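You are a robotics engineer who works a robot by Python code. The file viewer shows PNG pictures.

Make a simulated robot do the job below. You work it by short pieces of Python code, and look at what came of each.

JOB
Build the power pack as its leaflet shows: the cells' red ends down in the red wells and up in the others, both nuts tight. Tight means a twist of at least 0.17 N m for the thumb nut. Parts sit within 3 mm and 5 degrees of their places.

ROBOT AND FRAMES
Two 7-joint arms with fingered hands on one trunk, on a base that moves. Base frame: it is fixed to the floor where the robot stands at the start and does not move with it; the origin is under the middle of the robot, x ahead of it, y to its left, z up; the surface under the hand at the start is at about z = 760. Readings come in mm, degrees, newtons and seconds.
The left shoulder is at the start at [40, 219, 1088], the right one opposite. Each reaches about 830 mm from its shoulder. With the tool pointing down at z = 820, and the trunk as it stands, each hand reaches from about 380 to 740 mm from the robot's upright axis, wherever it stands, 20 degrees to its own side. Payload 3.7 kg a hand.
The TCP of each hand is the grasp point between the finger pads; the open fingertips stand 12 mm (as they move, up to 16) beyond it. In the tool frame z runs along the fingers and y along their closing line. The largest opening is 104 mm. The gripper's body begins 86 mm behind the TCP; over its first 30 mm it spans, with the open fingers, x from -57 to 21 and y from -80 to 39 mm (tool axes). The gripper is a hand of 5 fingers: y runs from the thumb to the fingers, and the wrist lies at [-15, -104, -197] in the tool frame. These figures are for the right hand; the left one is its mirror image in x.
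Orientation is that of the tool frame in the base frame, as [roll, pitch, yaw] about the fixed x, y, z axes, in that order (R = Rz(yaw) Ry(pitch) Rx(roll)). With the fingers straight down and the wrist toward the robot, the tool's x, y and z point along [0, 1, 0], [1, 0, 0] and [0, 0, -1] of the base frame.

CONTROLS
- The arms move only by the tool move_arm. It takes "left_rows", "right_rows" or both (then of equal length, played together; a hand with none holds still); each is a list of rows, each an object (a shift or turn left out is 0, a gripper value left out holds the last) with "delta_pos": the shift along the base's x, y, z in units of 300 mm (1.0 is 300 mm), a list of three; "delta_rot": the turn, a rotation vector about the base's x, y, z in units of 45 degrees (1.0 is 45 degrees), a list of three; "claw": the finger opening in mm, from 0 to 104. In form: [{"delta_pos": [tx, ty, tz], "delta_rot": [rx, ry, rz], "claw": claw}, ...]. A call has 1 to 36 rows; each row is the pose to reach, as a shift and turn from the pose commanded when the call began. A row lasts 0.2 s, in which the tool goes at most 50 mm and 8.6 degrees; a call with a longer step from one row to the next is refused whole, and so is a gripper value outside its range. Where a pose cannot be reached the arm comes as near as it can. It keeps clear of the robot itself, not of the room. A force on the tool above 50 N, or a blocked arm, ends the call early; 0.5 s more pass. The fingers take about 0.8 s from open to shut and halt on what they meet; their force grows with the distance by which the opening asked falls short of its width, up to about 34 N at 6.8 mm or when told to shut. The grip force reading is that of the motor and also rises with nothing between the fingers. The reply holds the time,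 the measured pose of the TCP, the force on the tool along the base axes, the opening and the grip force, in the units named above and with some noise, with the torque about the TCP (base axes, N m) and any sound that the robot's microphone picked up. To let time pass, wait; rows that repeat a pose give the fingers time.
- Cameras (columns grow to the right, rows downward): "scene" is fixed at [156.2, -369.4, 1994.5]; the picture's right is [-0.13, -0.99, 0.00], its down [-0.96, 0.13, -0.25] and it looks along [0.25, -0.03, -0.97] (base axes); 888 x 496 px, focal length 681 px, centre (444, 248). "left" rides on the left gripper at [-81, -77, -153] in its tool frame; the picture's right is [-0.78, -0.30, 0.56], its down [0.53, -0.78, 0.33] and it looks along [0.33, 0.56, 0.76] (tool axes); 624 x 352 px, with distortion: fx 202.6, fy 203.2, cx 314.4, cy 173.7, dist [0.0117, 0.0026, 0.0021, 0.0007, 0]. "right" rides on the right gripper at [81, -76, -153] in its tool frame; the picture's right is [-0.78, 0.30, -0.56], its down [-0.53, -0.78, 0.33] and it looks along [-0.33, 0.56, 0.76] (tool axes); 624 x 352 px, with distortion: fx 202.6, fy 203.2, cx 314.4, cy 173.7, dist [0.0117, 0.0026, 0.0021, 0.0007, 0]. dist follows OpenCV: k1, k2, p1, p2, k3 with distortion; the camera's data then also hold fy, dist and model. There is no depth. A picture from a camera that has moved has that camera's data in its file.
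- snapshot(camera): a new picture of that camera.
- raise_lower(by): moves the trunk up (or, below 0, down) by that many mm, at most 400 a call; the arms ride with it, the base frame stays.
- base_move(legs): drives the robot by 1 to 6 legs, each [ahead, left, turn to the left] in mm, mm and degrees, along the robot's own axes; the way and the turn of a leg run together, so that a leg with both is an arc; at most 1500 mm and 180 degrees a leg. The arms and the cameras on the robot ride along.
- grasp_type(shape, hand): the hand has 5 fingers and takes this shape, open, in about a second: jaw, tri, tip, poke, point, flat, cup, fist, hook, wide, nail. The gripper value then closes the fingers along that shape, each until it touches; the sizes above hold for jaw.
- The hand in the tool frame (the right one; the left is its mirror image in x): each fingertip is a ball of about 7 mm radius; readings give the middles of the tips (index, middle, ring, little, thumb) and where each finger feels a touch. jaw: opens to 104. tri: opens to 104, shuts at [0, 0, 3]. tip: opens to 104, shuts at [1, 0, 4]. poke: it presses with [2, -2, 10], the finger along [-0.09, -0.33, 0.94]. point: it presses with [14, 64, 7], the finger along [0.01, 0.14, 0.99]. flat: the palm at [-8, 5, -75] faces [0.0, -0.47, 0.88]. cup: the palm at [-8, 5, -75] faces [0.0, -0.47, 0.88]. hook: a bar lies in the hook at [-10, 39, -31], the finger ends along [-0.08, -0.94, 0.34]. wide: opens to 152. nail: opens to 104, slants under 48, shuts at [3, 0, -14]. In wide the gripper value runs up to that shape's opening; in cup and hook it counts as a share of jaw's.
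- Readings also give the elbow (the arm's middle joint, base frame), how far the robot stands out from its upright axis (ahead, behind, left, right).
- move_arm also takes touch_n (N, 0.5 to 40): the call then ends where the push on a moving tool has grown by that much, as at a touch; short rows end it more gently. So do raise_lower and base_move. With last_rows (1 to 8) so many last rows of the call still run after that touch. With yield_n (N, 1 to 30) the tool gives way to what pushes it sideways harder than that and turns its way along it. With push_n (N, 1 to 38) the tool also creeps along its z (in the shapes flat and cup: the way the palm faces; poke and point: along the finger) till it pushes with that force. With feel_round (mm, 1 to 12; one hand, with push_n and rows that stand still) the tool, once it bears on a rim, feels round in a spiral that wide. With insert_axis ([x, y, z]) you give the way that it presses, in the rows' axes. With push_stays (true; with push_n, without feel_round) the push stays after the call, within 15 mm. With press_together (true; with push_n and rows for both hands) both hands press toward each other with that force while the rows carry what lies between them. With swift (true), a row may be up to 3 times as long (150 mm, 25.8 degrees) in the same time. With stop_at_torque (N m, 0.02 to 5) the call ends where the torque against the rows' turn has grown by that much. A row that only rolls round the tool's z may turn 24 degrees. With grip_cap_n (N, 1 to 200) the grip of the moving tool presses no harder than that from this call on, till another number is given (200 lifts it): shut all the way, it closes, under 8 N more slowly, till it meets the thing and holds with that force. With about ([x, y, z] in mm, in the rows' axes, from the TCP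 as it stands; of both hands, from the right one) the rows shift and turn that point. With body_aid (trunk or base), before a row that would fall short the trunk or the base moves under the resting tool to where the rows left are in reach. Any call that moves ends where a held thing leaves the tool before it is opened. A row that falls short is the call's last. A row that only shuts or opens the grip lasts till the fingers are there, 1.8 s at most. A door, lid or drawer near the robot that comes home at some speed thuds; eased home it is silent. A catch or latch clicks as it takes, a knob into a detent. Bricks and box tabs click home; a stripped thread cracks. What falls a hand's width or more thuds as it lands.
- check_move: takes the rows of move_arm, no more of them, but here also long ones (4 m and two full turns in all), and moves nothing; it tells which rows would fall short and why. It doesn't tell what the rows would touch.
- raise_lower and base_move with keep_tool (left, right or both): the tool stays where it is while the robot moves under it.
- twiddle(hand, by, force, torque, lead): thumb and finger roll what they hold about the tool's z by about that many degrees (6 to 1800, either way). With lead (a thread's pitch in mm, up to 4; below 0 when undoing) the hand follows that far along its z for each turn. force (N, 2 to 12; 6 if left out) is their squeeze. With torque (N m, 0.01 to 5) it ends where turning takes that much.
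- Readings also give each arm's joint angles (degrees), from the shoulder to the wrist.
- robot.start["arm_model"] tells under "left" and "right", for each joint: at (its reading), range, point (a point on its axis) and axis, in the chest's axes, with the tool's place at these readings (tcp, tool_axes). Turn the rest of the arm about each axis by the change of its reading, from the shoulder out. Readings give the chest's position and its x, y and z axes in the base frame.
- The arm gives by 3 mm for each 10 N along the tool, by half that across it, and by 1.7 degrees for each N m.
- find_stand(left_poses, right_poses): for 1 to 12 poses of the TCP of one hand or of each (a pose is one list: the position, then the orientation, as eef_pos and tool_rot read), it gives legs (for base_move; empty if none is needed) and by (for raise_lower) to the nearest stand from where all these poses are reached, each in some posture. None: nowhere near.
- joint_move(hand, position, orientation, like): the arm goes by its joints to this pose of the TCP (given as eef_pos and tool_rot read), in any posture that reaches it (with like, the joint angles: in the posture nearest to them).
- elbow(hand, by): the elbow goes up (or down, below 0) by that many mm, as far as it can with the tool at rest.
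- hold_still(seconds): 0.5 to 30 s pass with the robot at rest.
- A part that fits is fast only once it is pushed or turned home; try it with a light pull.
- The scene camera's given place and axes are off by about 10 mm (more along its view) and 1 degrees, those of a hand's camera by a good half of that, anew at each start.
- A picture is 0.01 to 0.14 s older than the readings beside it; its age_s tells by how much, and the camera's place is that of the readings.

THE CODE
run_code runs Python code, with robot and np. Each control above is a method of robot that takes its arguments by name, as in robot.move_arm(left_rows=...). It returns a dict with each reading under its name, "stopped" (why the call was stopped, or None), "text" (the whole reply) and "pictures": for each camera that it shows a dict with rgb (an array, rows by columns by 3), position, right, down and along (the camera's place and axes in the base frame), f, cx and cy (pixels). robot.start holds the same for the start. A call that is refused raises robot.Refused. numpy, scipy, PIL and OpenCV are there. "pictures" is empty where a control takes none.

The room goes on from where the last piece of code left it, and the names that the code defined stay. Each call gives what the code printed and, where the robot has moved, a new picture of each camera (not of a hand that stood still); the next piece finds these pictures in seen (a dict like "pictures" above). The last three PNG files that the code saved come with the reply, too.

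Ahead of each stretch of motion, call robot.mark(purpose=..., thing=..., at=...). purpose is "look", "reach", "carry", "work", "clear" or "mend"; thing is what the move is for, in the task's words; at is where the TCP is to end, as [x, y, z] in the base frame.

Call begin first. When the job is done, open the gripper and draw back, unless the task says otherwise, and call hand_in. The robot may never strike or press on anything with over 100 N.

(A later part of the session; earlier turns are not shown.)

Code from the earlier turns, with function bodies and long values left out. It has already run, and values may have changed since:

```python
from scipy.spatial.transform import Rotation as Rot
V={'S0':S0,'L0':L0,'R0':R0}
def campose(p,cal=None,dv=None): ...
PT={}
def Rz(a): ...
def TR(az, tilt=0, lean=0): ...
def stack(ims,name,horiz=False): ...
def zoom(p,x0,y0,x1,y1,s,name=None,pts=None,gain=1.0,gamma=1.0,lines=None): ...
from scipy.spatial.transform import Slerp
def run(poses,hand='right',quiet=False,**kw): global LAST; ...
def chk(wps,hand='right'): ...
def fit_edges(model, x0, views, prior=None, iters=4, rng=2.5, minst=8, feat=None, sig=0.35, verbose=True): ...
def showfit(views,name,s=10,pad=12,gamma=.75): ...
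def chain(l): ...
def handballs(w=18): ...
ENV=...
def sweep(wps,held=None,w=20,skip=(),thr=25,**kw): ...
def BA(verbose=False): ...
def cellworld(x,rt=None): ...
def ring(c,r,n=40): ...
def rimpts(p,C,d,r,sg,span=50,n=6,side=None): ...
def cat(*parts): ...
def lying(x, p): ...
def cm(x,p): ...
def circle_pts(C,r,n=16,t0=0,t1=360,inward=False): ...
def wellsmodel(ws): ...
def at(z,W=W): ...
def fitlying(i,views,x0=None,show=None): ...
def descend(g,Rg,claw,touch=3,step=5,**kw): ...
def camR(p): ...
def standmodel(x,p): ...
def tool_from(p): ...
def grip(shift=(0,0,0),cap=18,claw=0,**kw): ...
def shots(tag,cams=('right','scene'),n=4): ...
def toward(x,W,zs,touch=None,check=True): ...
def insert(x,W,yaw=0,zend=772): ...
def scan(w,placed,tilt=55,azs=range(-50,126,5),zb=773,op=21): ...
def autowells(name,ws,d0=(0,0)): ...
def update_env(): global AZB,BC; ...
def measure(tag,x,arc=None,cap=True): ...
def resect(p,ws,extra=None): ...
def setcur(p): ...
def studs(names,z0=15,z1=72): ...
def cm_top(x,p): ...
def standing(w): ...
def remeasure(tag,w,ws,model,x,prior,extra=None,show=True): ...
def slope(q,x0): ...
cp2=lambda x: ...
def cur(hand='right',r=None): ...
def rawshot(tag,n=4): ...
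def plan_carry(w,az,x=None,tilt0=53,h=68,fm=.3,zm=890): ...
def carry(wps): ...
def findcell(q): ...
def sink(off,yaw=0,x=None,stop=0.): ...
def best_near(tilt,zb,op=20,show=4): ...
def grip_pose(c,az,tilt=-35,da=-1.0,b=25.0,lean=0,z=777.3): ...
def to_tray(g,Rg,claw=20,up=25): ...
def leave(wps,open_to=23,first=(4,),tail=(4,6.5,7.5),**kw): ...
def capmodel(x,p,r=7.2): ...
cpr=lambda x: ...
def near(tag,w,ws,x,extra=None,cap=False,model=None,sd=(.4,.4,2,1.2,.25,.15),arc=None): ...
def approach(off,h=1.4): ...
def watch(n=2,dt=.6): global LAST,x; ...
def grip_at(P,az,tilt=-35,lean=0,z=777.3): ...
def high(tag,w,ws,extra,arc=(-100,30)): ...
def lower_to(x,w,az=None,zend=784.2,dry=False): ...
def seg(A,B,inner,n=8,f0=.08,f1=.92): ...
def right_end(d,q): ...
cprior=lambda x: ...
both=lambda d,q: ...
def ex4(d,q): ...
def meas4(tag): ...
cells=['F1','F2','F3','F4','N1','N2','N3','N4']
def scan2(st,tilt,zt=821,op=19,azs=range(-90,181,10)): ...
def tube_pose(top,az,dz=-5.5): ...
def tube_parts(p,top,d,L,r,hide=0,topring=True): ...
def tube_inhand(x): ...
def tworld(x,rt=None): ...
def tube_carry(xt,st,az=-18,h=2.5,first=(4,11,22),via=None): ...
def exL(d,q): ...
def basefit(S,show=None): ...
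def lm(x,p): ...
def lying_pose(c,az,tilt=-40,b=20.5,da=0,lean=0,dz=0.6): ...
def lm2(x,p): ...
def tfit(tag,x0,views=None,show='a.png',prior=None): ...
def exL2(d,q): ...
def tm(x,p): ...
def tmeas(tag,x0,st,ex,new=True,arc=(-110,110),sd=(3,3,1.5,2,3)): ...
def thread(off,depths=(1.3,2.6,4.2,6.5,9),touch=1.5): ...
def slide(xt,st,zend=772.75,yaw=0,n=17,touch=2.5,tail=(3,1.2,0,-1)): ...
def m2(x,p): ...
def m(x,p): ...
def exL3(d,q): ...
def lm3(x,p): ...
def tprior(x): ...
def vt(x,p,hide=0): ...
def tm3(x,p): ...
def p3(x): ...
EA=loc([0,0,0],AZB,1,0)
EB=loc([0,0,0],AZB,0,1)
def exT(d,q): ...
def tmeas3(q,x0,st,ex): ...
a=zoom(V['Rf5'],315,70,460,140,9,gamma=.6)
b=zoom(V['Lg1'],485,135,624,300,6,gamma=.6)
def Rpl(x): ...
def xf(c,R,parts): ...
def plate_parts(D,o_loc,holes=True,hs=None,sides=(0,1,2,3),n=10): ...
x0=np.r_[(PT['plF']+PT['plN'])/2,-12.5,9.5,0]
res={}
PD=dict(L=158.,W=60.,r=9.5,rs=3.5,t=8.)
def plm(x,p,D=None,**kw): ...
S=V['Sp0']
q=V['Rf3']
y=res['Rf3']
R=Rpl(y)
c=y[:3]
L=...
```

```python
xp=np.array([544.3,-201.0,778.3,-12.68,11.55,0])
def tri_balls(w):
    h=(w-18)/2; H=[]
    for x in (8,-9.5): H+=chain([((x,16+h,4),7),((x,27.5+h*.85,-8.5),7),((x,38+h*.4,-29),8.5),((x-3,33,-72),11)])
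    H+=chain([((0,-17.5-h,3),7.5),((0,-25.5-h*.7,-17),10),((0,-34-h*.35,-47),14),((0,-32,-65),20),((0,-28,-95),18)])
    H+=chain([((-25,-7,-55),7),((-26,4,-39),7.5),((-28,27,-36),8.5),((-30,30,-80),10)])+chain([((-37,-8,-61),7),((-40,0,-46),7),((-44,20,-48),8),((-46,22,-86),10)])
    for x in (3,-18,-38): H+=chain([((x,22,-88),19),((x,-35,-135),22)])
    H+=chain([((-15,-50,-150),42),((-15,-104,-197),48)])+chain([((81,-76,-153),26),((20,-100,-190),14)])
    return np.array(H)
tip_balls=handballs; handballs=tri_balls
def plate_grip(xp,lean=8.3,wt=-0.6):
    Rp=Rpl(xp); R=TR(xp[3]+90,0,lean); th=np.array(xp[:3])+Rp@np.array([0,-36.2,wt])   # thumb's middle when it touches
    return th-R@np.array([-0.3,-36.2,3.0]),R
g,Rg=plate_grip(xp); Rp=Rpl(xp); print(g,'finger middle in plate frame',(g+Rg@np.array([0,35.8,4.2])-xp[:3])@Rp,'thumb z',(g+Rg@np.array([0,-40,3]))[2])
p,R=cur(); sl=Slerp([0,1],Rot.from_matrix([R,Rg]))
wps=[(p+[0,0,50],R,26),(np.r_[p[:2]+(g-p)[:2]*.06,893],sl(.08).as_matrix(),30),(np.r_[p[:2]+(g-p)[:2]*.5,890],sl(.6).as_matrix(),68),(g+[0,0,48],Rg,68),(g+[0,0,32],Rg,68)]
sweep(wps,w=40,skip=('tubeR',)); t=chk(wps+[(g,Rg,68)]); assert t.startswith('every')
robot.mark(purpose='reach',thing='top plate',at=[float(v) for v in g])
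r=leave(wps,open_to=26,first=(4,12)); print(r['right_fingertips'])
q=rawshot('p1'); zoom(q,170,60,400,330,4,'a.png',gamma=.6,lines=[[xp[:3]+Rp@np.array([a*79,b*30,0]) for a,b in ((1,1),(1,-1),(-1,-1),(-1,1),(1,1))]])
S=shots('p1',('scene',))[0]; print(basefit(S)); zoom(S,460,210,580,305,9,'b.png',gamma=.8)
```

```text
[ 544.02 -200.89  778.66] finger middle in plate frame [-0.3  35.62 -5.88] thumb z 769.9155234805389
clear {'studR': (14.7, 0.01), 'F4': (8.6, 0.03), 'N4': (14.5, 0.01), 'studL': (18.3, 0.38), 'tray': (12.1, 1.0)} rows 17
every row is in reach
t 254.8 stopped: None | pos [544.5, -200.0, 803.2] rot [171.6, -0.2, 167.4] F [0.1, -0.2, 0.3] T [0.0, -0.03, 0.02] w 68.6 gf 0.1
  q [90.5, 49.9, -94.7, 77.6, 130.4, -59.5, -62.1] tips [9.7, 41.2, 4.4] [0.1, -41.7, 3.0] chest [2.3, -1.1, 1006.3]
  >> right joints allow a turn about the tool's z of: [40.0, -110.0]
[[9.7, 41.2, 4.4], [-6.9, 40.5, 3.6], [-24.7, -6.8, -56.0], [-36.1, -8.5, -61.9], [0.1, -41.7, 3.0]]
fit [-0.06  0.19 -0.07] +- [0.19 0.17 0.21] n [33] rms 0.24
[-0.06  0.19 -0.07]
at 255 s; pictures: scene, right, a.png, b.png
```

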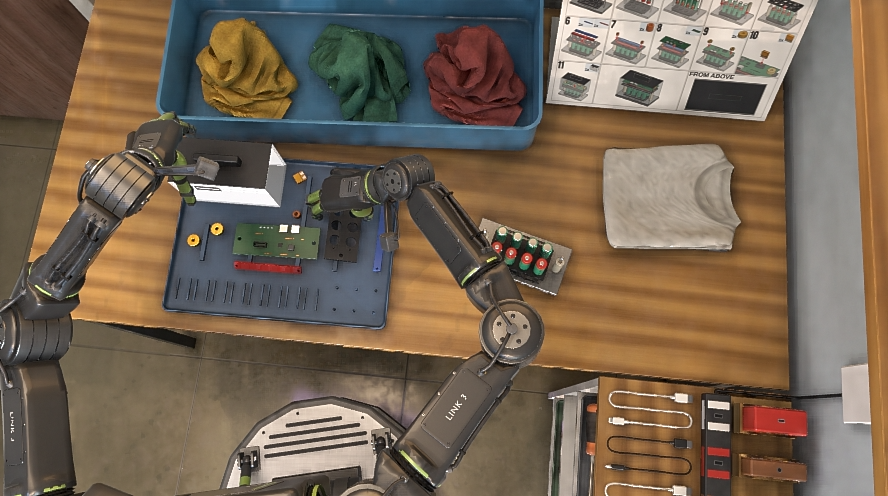

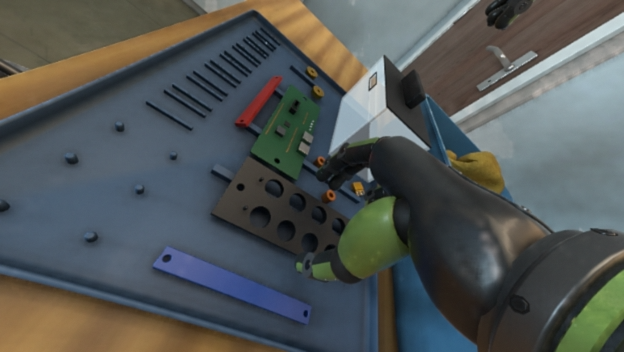

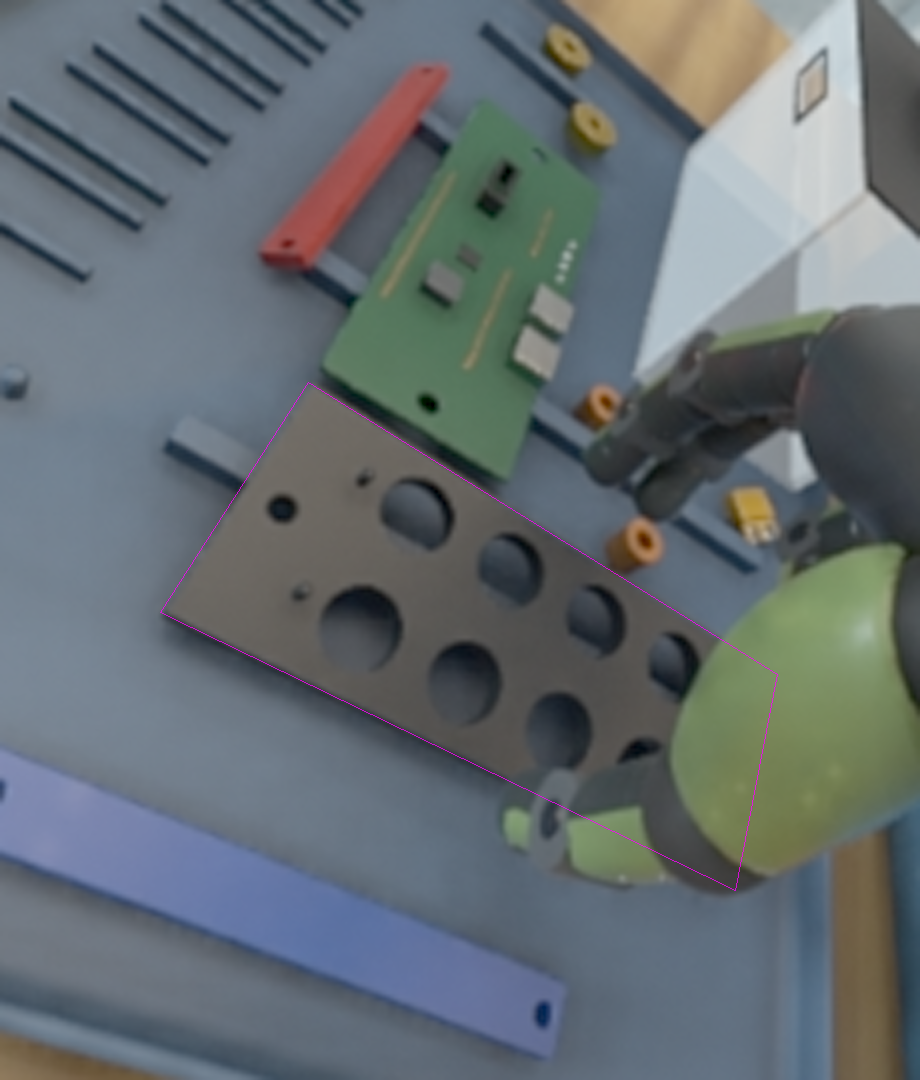

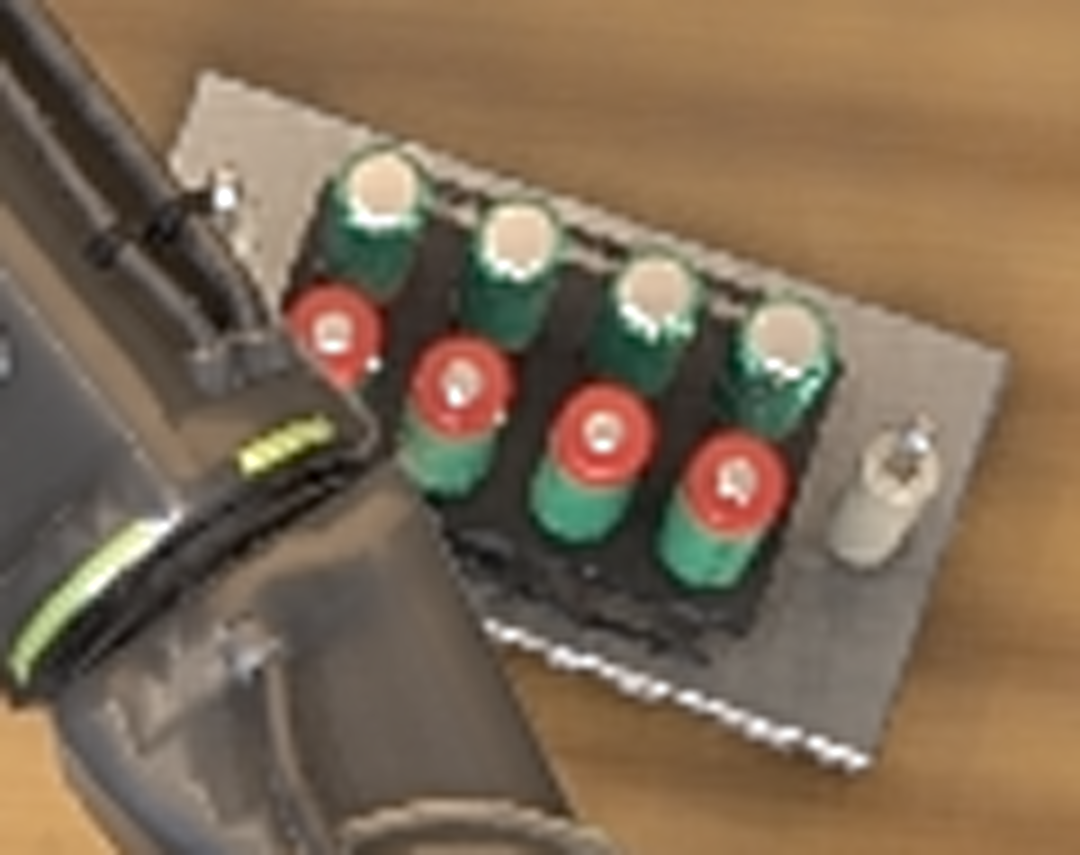

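```python
HS=[(-42,-15),(-42,15),(-14,-15),(-14,15),(14,15),(14,-15),(-70,0)]
def plq(x,p,hs=HS,sg=1):
    R=Rpl(x); c=np.array(x[:3]); L,W=79,30; parts=[]
    for u,v in hs: parts.append(circle_pts(np.array([u*sg,v*sg,0.]),9.55 if v else 3.5,12 if v else 8))
    A=lambda u,v:np.array([u*sg,v*sg,0.])
    parts+=[seg(A(-L,W),A(-20,W),A(0,-5),8),seg(A(-L,-W),A(-20,-W),A(0,5),8),seg(A(-L,-W),A(-L,W),A(5,0),8)]
    return xf(c,R,parts)
y=fit_edges(plq,xp,[q],lambda x:(x-xp)/[2,2,1,1,.4,.2],iters=5,rng=2.5,minst=4); showfit([q],'a.png')
xp=y; g,Rg=plate_grip(xp,lean=8.8,wt=-1.5)
r=descend(g,Rg,66,touch=2,step=4.5); print(r['right_fingertips'])
q=rawshot('p2'); y=fit_edges(plq,xp,[q],lambda x:(x-xp)/[2,2,1,1,.4,.2],iters=5,rng=2.5,minst=4); showfit([q],'b.png',pad=30)
p,R=cur(); print('tips in plate frame',[(p+R@np.array(t)-y[:3])@Rpl(y) for t in np.array(r['right_fingertips'])[[0,1,4]]])
```

```text
fit [ 544.82 -200.77  778.21  -12.67   11.76    0.1 ] +- [0.11 0.14 0.23 0.13 0.27 0.17] n [99] rms 0.24
t 256.7 stopped: stopped in row 6 (right hand): the force on the tool changed by as much as was asked; the commanded pose now lies on the row's line, as far along as the tool got | pos [544.1, -200.4, 782.1] rot [171.7, -0.2, 167.4] F [0.1, -0.1, 0.3] T [-0.03, 0.01, 0.04] w 65.9 gf 0.0
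  q [89.2, 49.5, -96.4, 77.0, 131.2, -57.4, -64.2] tips [9.5, 39.2, 3.5] [0.5, -41.1, 3.7] chest [2.6, -1.1, 1004.2]
  >> right_touch: [-, -, -, -, [3.7, -45.8, 11.8]]
  >> right joints allow a turn about the tool's z of: [40.0, -110.0]
  >> stopped in row 6 (right hand): the force on the tool changed by as much as was asked; the commanded pose now lies on the row's line, as far along as the tool got
[[9.5, 39.2, 3.5], [-7.8, 39.6, 4.5], [-24.9, -6.8, -55.2], [-37.5, -9.1, -61.8], [0.5, -41.1, 3.7]]
fit [ 544.27 -200.06  778.42  -12.5    11.92    0.21] +- [0.1  0.12 0.18 0.12 0.24 0.16] n [100] rms 0.22
tips in plate frame [array([-9.29, 39.81, -2.77]), array([ 8.01, 40.12, -3.8 ]), array([ -0.42, -40.36,   2.08])]
at 257 s; pictures: scene, right, a.png, b.png
```

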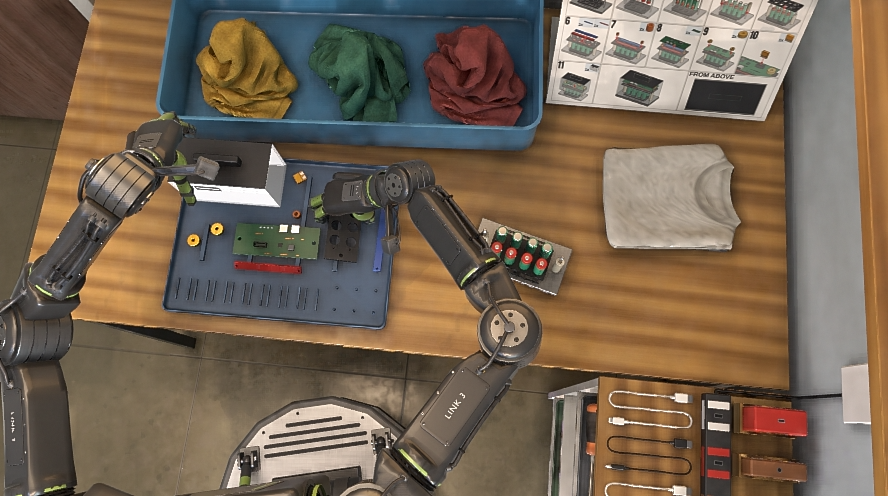

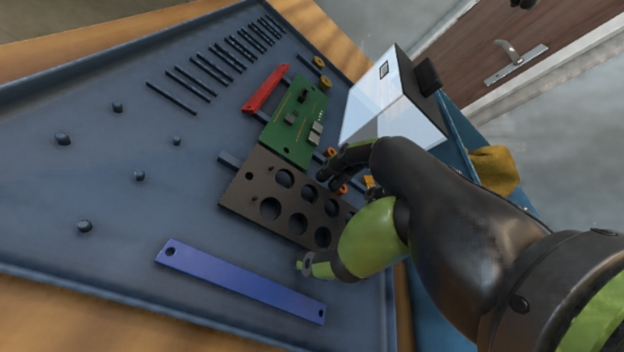

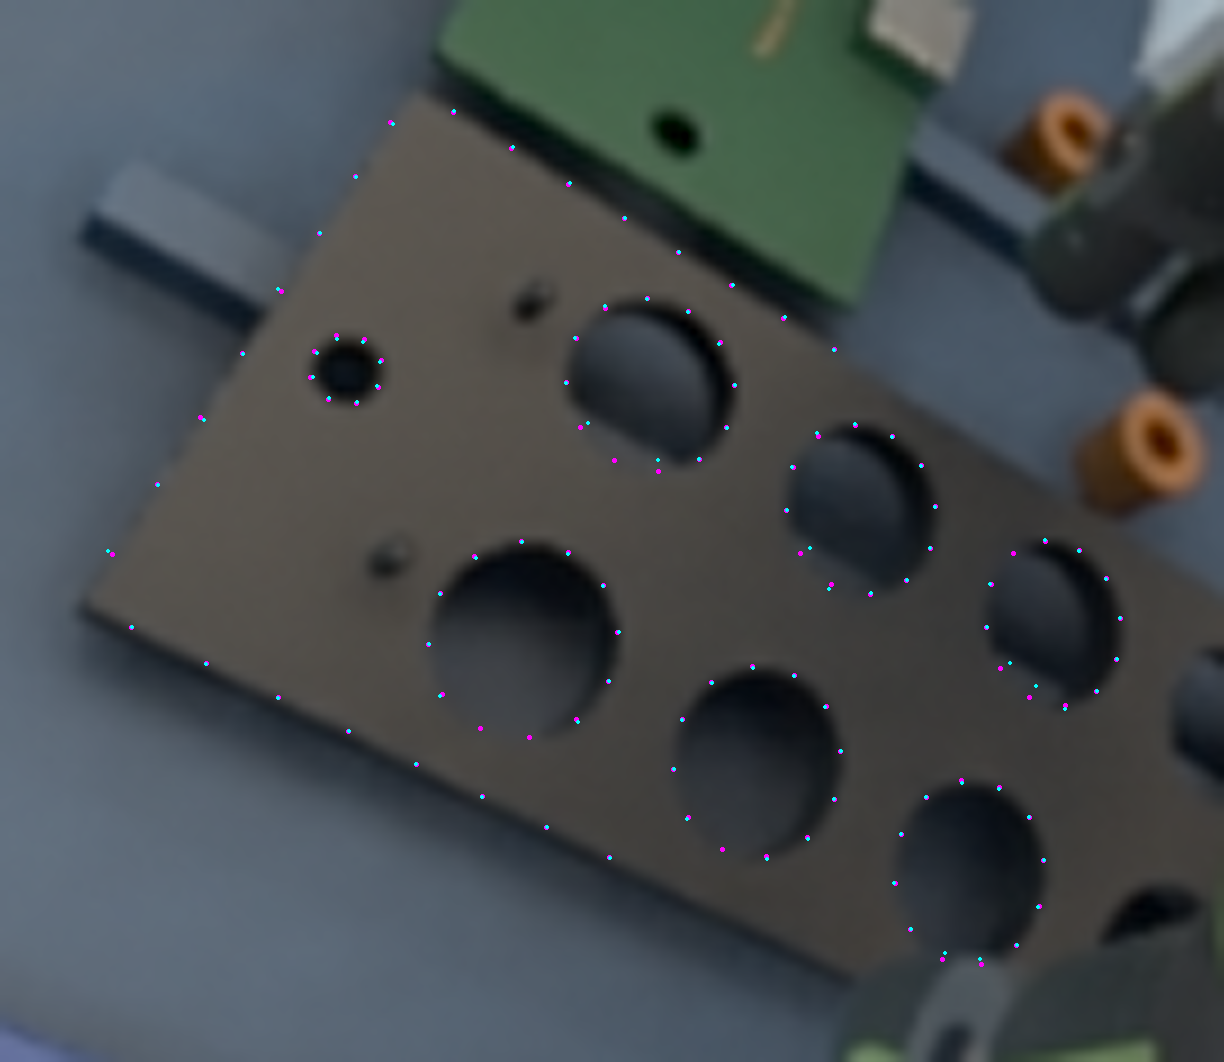

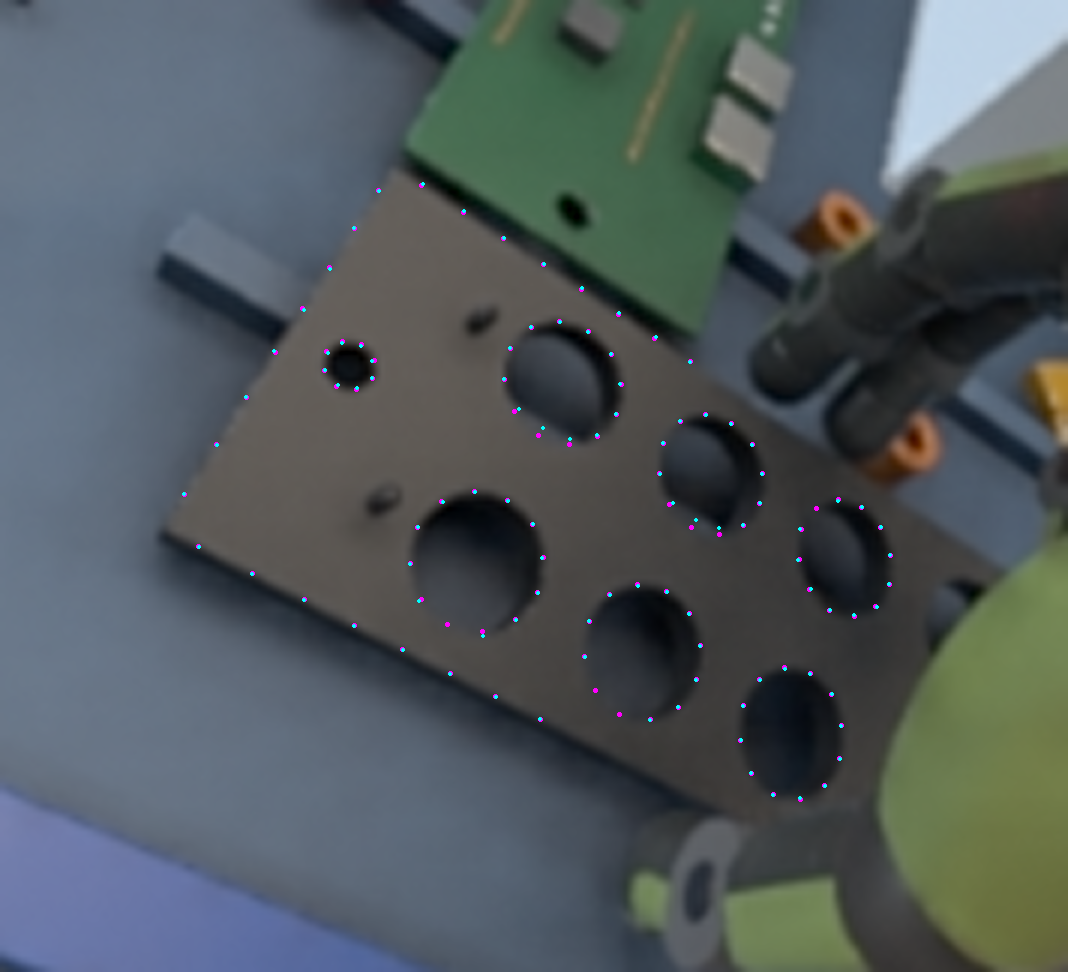

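```python
xp=y; p,R=cur()
r=run([(p,R,66),(p,R,66),(p,R,0),(p,R,0)],push_n=3,grip_cap_n=7); print(r['right_fingertips'])
def plstate(tag,x0,r,show='a.png',sd=(3,3,3,3,6,3),**kw):
    q=rawshot(tag); y=fit_edges(lambda x,p:plq(x,p,**kw),x0,[q],lambda x:(x-x0)/np.array(sd),iters=6,rng=3,minst=4); showfit([q],show,pad=30)
    p,R=cur(); Rp=Rpl(y); print('tips in plate frame',[np.round((p+R@np.array(t)-y[:3])@Rp,1) for t in np.array(r['right_fingertips'])[[0,1,4]]]); print('TCP in plate frame',(p-y[:3])@Rp)
    return y,q
xp,q=plstate('p3',xp,r)
```

```text
t 258.6 stopped: None | pos [544.1, -200.1, 781.6] rot [171.7, -0.3, 167.4] F [0.0, -0.7, 1.6] T [-0.11, 0.0, -0.02] w 54.4 gf 7.1
  q [89.2, 49.5, -96.4, 76.9, 131.1, -57.5, -64.3] tips [8.7, 32.8, 3.5] [-0.2, -37.5, 2.9] chest [2.5, -1.0, 1004.2]
  >> left_mean force: [-0.06, -0.03, 0.05]
  >> right_mean force: [-0.27, -0.33, 2.52]
  >> right_touch: [[9.4, 28.3, 4.0], [-7.6, 28.2, 3.7], -, -, [1.8, -34.1, 5.4]]
  >> right joints allow a turn about the tool's z of: [40.0, -110.0]
[[8.7, 32.8, 3.5], [-7.5, 32.5, 3.7], [-25.0, -7.6, -60.9], [-36.1, -8.0, -67.2], [-0.2, -37.5, 2.9]]
fit [ 543.82 -202.72  778.17  -12.46   11.41    0.46] +- [0.12 0.14 0.2  0.15 0.31 0.24] n [101] rms 0.19
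tips in plate frame [array([-8.2, 35. , -2.9]), array([ 8. , 34.6, -3. ]), array([  0.5, -35.2,   1.8])]
TCP in plate frame [0.36 2.4  2.51]
at 259 s; pictures: scene, right, a.png
```

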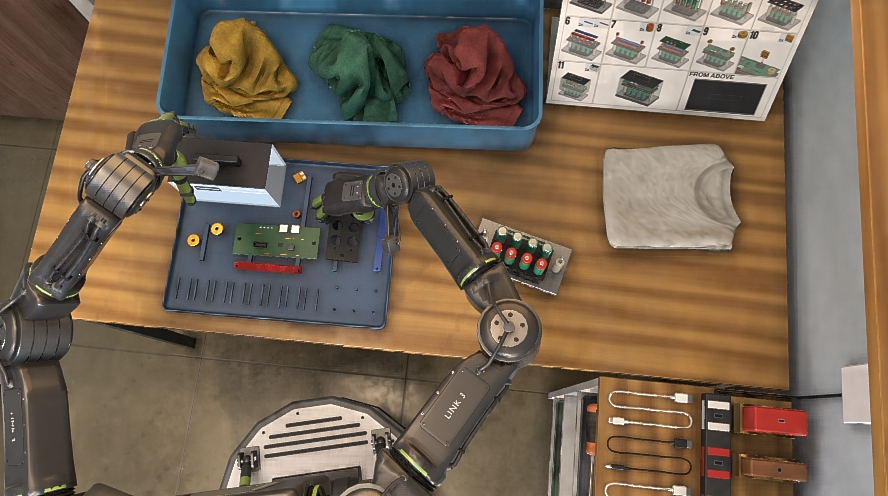

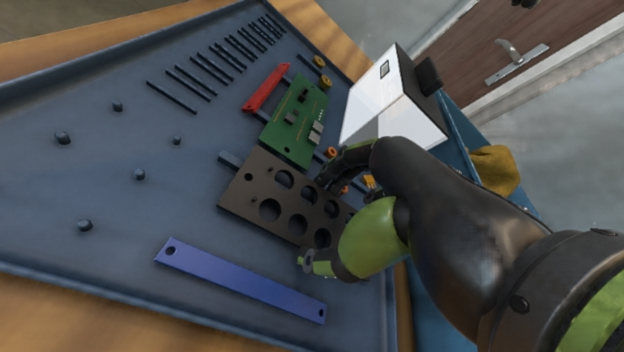

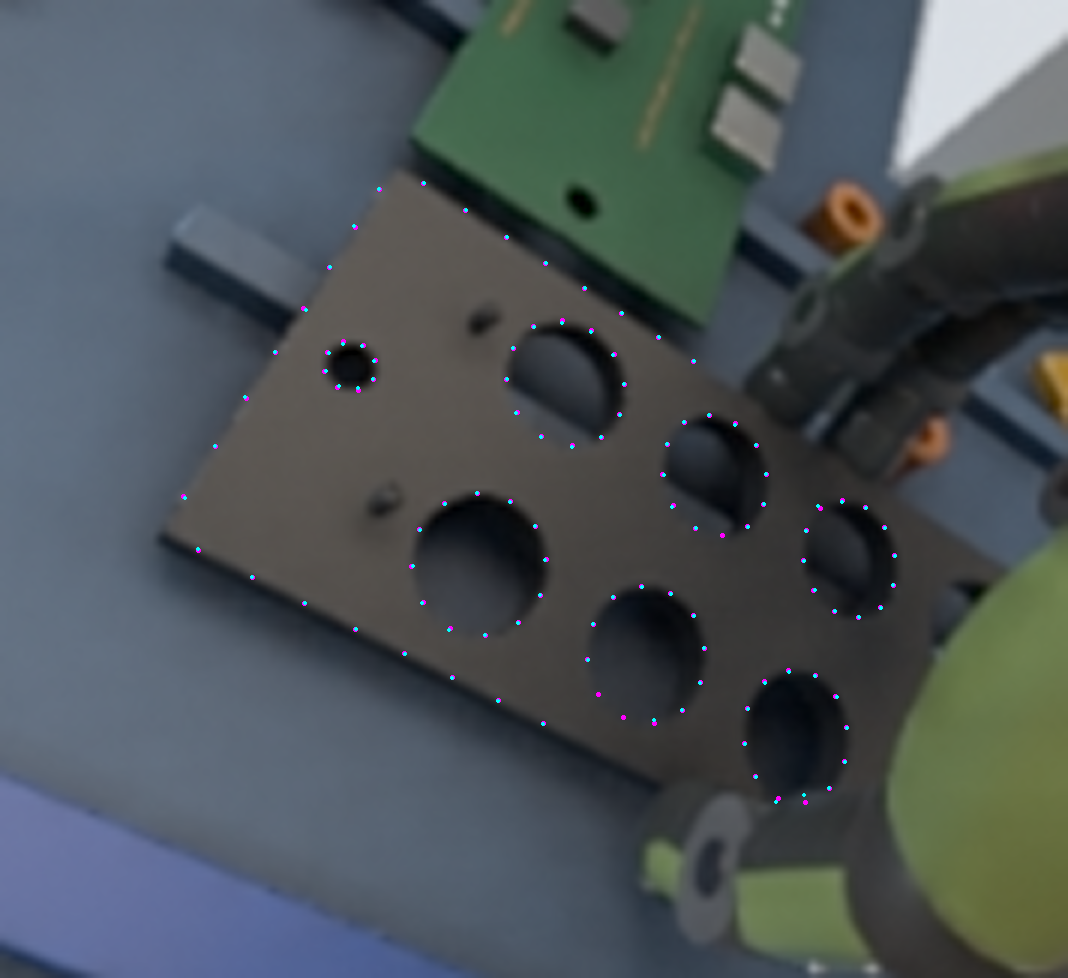

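```python
O=np.array([544.3,-201.0,0]); Rt=Rz(-12.68)
def ribm(x,p):
    v0,v1,zt,u0=x; A=lambda u,v,z:O+Rt@np.array([u,v,z]); d=lambda u,v,z:Rt@np.array([u,v,z])
    parts=[seg(A(u0,v0,zt),A(-84,v0,zt),d(0,3,0),6),seg(A(u0,v1,zt),A(-84,v1,zt),d(0,-3,0),6),seg(A(u0,v0,zt),A(u0,v1,zt),d(3,0,0),4,.2,.8)]
    if p['cam']=='right': parts.append(seg(A(u0,v0,765),A(-84,v0,765),d(0,0,3),5))
    return cat(*parts)
x0=np.array([5.5,15.5,771.7,-99])
for vs in ([V['Rp3']],[V['Rp2']],[V['Rp1']],[V['Sp0']]):
    y=fit_edges(ribm,x0,vs,lambda x:(x-x0)/[3,3,.6,6],iters=6,rng=3,minst=3)
showfit([V['Rp3'],V['Sp0']],'a.png',pad=14)
print('plate centre v',((xp[:3]-O)@Rt)[:2],'ringB',((PT['ringB']-O)@Rt),'pcb',((PT['pcbFR']-O)@Rt),((PT['pcbNR']-O)@Rt))
```

```text
fit [  5.61  13.23 772.09 -98.26] +- [0.15 0.25 0.27 0.15] n [21] rms 0.13
fit [  6.28  13.94 772.06 -98.29] +- [0.15 0.25 0.28 0.15] n [21] rms 0.12
fit [  5.84  13.37 771.97 -97.18] +- [0.15 0.25 0.31 0.15] n [21] rms 0.11
fit [  6.65  13.64 771.69 -99.  ] +- [0.33 0.32 0.6  0.38] n [16] rms 0.21
plate centre v [-0.09 -1.78] ringB [ 27.82  52.34 776.21] pcb [-19.86  45.53 772.87] [-78.81  44.31 771.28]
at 259 s; pictures: a.png
```

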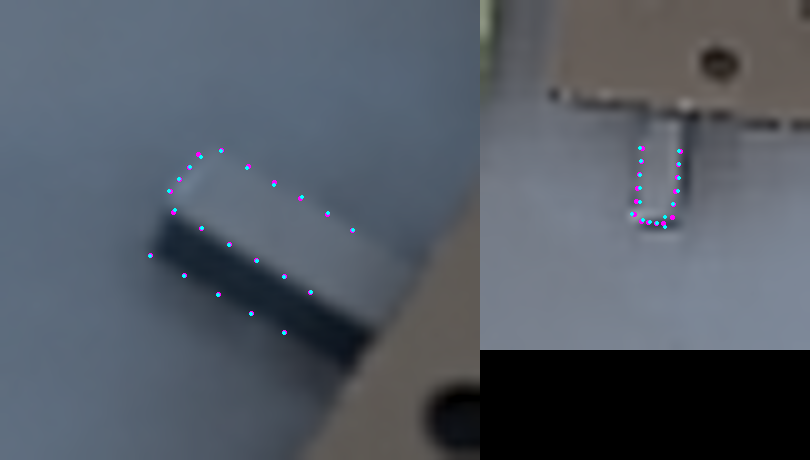

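```python
p,R=cur(); Rp=Rpl(xp); cH=(xp[:3]-p)@R; RH=R.T@Rp     # plate in the tool frame
def tool_for(c,Rp_,cH,RH): Rt_=Rp_@RH.T; return np.array(c)-Rt_@cH,Rt_
ps=[]
for roll,v,z in ((8.5,-1,779.8),(5,2.5,781),(2,6.5,781.6),(0,9.5,781.6),(0,9.5,780.6),(0,9.5,779.8),(0,9.5,779.0)):
    ps.append(tool_for(O+Rt@np.array([0,v,z]),Rpl([0,0,0,-12.6,roll,0]),cH,RH)+(None,))
robot.mark(purpose='carry',thing='top plate, laid level on its rib for a full grip',at=[float(v) for v in ps[-2][0]])
r=run(ps,touch_n=3); print(r['right_fingertips'])
y,q=plstate('p4',np.r_[O[:2]+(Rt@[0,9.5,0])[:2],780,-12.6,0,0],r); print('centre on the tray',(y[:3]-O)@Rt)
```

```text
t 260.5 stopped: stopped in row 7 (right hand): the force on the tool changed by as much as was asked; the commanded pose now lies on the row's line, as far along as the tool got | pos [547.7, -188.8, 783.5] rot [-177.3, 0.5, 167.1] F [-0.9, -1.0, 2.0] T [0.01, 0.01, 0.0] w 45.8 gf 7.5
  q [94.9, 43.7, -101.3, 77.4, 121.8, -59.5, -53.1] tips [9.3, 27.4, 3.9] [-0.1, -35.0, 3.2] chest [2.5, -1.0, 1004.2]
  >> right_touch: [[9.3, 22.5, 3.9], [-8.9, 22.5, 3.8], -, -, [-5.2, -36.0, 10.7]]
  >> right joints allow a turn about the tool's z of: [230.0, -80.0]
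  >> stopped in row 7 (right hand): the force on the tool changed by as much as was asked; the commanded pose now lies on the row's line, as far along as the tool got
[[9.3, 27.4, 3.9], [-9.0, 28.5, 3.1], [-25.0, -5.0, -65.0], [-37.9, -6.1, -71.1], [-0.1, -35.0, 3.2]]
fit [ 546.61 -196.25  779.16  -11.75    7.21    0.19] +- [0.11 0.09 0.23 0.12 0.44 0.27] n [99] rms 0.22
tips in plate frame [array([-9. , 35.2, -5.9]), array([ 9.3, 36.1, -5.1]), array([ -0.8, -26.3,   5.6])]
TCP in plate frame [-0.24  8.74  2.75]
centre on the tray [  1.21   5.14 779.16]
at 260 s; pictures: scene, right, a.png
```

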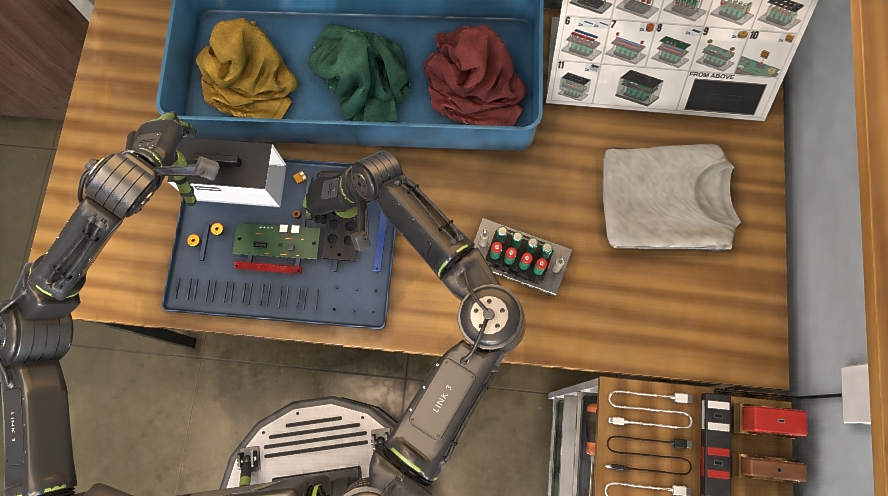

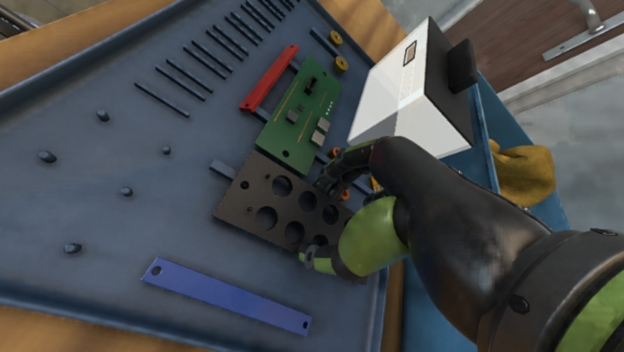

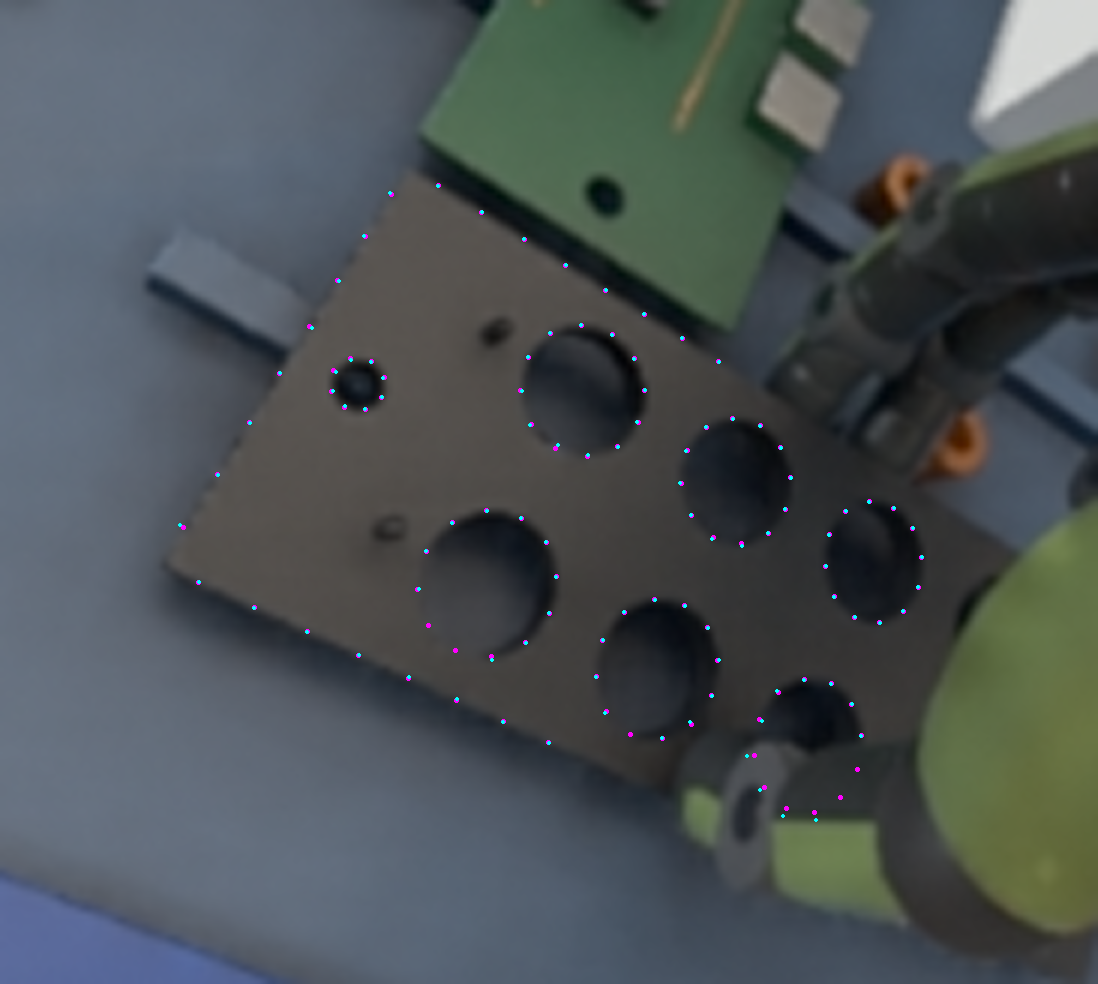

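```python
p,R=cur(); Vv=Rt@np.array([0,1,0.])
r=run([(p+Vv*2.3+[0,0,.6],R,None),(p+Vv*4.6+[0,0,1.0],R,None)]); print(r['right_fingertips'])
y,q=plstate('p5',y,r); print('centre on the tray',(y[:3]-O)@Rt,y[3:])
```

```text
t 261.1 stopped: None | pos [548.2, -184.4, 783.9] rot [-177.4, 0.4, 167.0] F [0.1, -0.9, 1.4] T [-0.05, 0.02, 0.01] w 44.8 gf 7.0
  q [94.9, 43.4, -101.2, 77.5, 121.7, -59.3, -52.6] tips [8.2, 27.8, 4.0] [-0.1, -35.0, 3.2] chest [2.6, -0.9, 1004.2]
  >> right_touch: [[8.3, 21.3, 4.7], [-9.1, 23.2, 4.2], -, -, [-3.4, -35.0, 11.3]]
  >> right joints allow a turn about the tool's z of: [230.0, -80.0]
[[8.2, 27.8, 4.0], [-9.0, 28.5, 3.1], [-25.0, -5.0, -65.0], [-37.9, -6.1, -71.1], [-0.1, -35.0, 3.2]]
fit [ 547.   -192.23  778.89  -12.12    7.27   -0.26] +- [0.1  0.09 0.22 0.12 0.44 0.28] n [99] rms 0.19
tips in plate frame [array([-8.4, 35.2, -5.1]), array([ 8.8, 35.9, -4.3]), array([ -0.9, -26.6,   6.5])]
TCP in plate frame [-0.54  8.43  3.66]
centre on the tray [  0.71   9.14 778.89] [-12.12   7.27  -0.26]
at 261 s; pictures: scene, right, a.png
```

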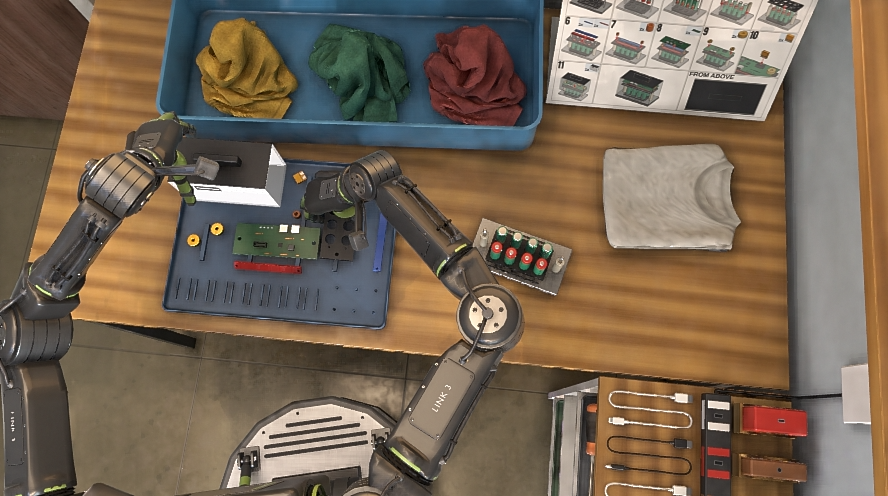

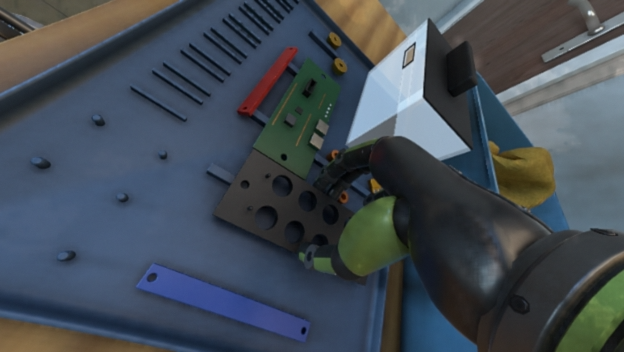

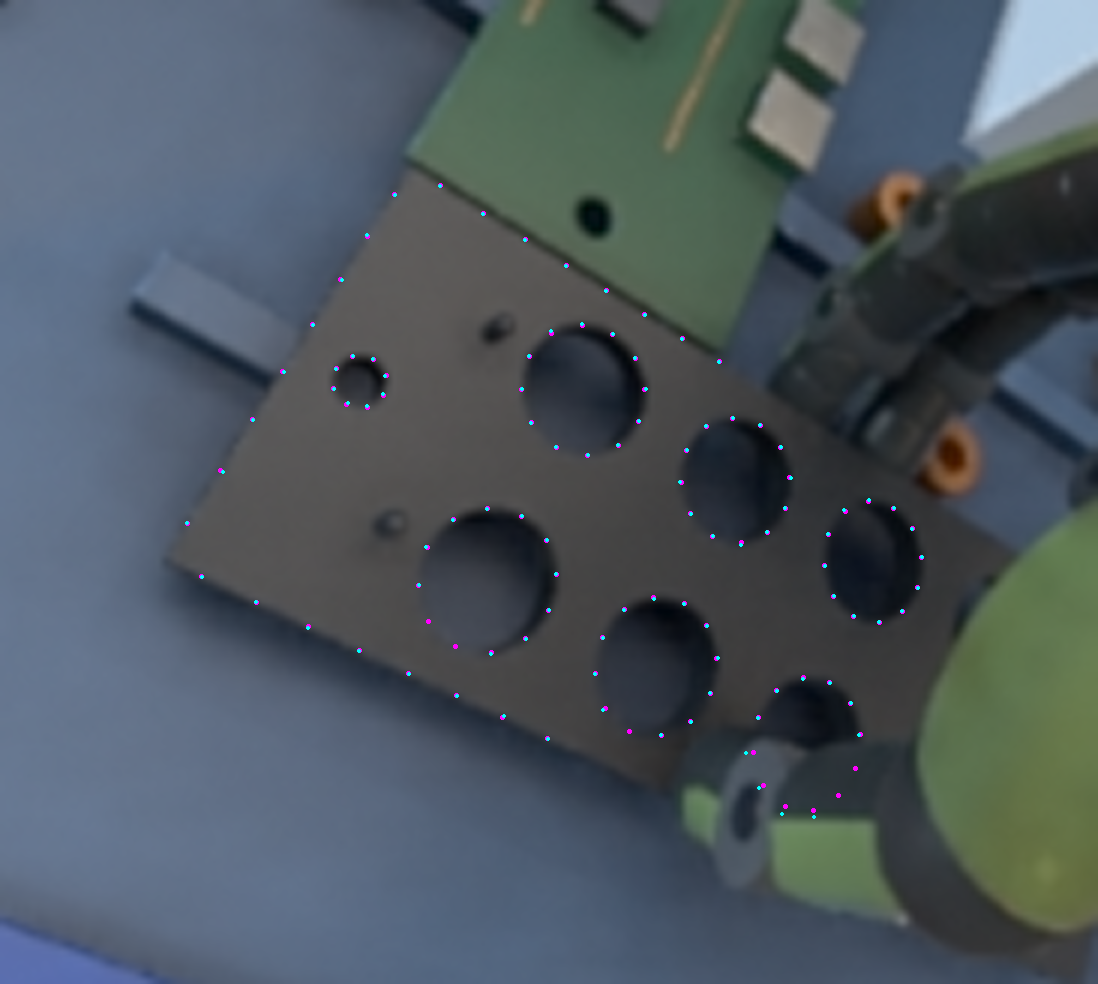

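```python
p,R=cur(); Rn=TR(-12.3+90,0,0.5); c=O+Rt@np.array([0.7,9.2,0]); pn=np.r_[c[:2],p[2]+1]
r=run([(p-Vv*2.5+[0,0,1],R,62),((p+pn)/2-Vv*2+[0,0,1.2],Rn,70),(pn,Rn,70),(pn,Rn,70)]); print(r['right_fingertips'])
y,q=plstate('p6',np.r_[y[:2],780,y[3],0,0],r); print('centre on the tray',(y[:3]-O)@Rt,y[3:])
```

```text
t 262.4 stopped: None | pos [546.8, -191.1, 785.1] rot [179.6, 0.1, 167.6] F [-0.2, 0.7, 0.5] T [0.02, 0.02, 0.02] w 72.1 gf 0.1
  q [93.1, 45.3, -99.1, 77.0, 124.1, -59.7, -56.3] tips [7.7, 40.9, 4.3] [0.0, -42.9, 2.7] chest [2.8, -1.0, 1004.2]
  >> right joints allow a turn about the tool's z of: [230.0, -80.0]
[[7.7, 40.9, 4.3], [-9.3, 41.1, 3.6], [-24.8, -6.9, -59.3], [-35.9, -8.1, -63.6], [0.0, -42.9, 2.7]]
fit [ 545.8  -196.24  779.43  -12.62   13.62    0.15] +- [0.1  0.1  0.21 0.14 0.45 0.28] n [100] rms 0.2
tips in plate frame [array([-7.7, 45. , -9.6]), array([ 9.3, 45.5, -8.9]), array([  0.4, -36.2,  11.1])]
TCP in plate frame [0.21 6.23 3.92]
centre on the tray [  0.42   4.97 779.43] [-12.62  13.62   0.15]
at 262 s; pictures: scene, right, a.png
```

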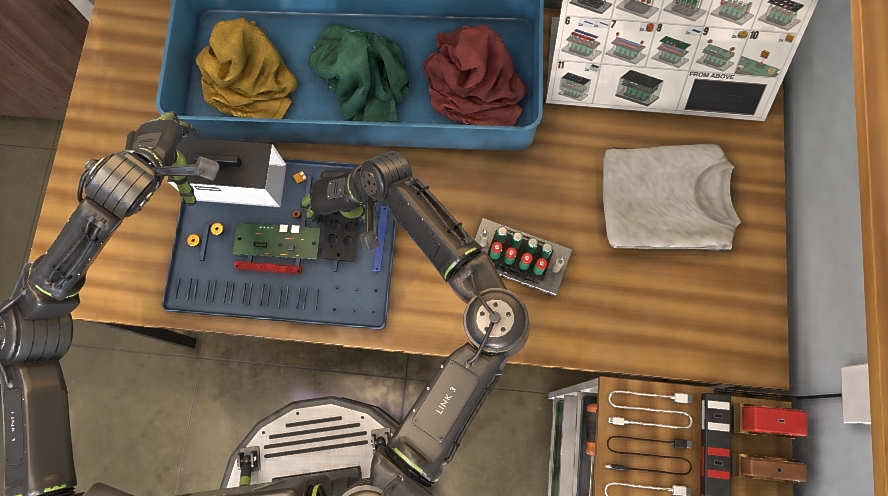

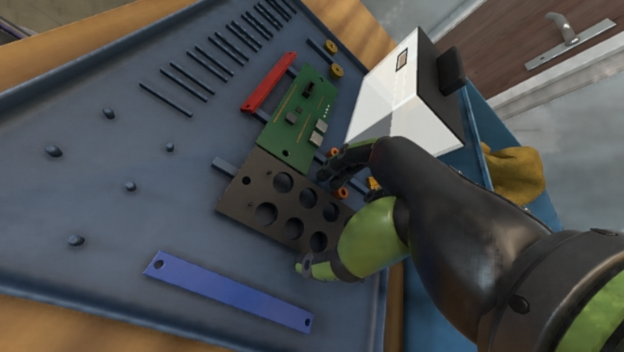

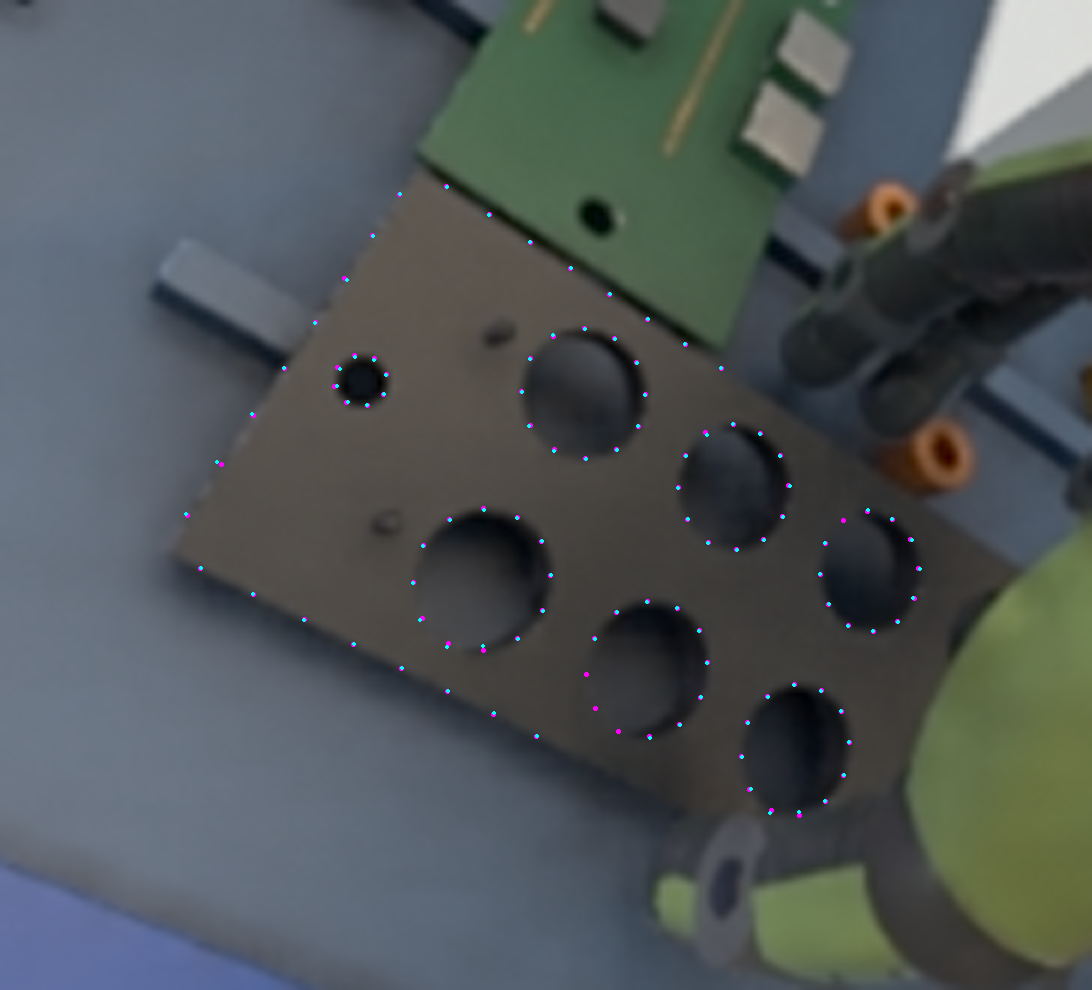

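```python
p,R=cur(); Th=np.array([0,-42.9,2.9]); th0=p+R@Th; t0=(th0-O)@Rt; print(t0)
Rn=TR(-12.6+90,0,6); ps=[]
for v,z in ((t0[1]-.8,778),(t0[1]-.8,774.9),(t0[1]+1.8,774.5),(t0[1]+4,774.5),(t0[1]+5.9,774.5),(t0[1]+5.9,774.5),(t0[1]+1.5,775.2),(t0[1]+1.5,775.5)):
    ps.append((O+Rt@np.array([t0[0],v,z])-Rn@Th,Rn,None))
robot.mark(purpose='work',thing='top plate, nudged onto its rib',at=[float(v) for v in ps[4][0]])
r=run(ps,touch_n=5); print(r['right_fingertips'])
y,q=plstate('p7',np.r_[(O+Rt@[0,9.5,0])[:2],780,y[3],0,0],r); print('centre on the tray',(y[:3]-O)@Rt,y[3:])
```

```text
[  0.91 -32.77 781.49]
t 264.5 stopped: None | pos [546.7, -191.8, 783.5] rot [174.2, -0.1, 167.2] F [-0.1, -1.0, 0.5] T [0.01, 0.02, 0.02] w 67.2 gf 0.0
  q [89.7, 47.6, -95.7, 77.1, 127.4, -58.0, -60.1] tips [7.7, 40.9, 4.3] [0.0, -41.8, 2.4] chest [2.8, -1.0, 1004.2]
  >> right joints allow a turn about the tool's z of: [40.0, -110.0]
[[7.7, 40.9, 4.3], [-9.3, 41.1, 3.6], [-25.4, -7.3, -55.5], [-36.3, -8.4, -62.1], [0.0, -41.8, 2.4]]
fit [ 546.41 -192.53  778.77  -12.71   -0.07    0.01] +- [0.11 0.12 0.21 0.13 0.24 0.24] n [104] rms 0.14
tips in plate frame [array([-7.5, 42.5,  4.8]), array([ 9.5, 42.6,  5.5]), array([  0.3, -40. ,  -1.7])]
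TCP in plate frame [0.25 1.36 4.95]
centre on the tray [  0.2    8.73 778.77] [-12.71  -0.07   0.01]
at 265 s; pictures: scene, right, a.png
```

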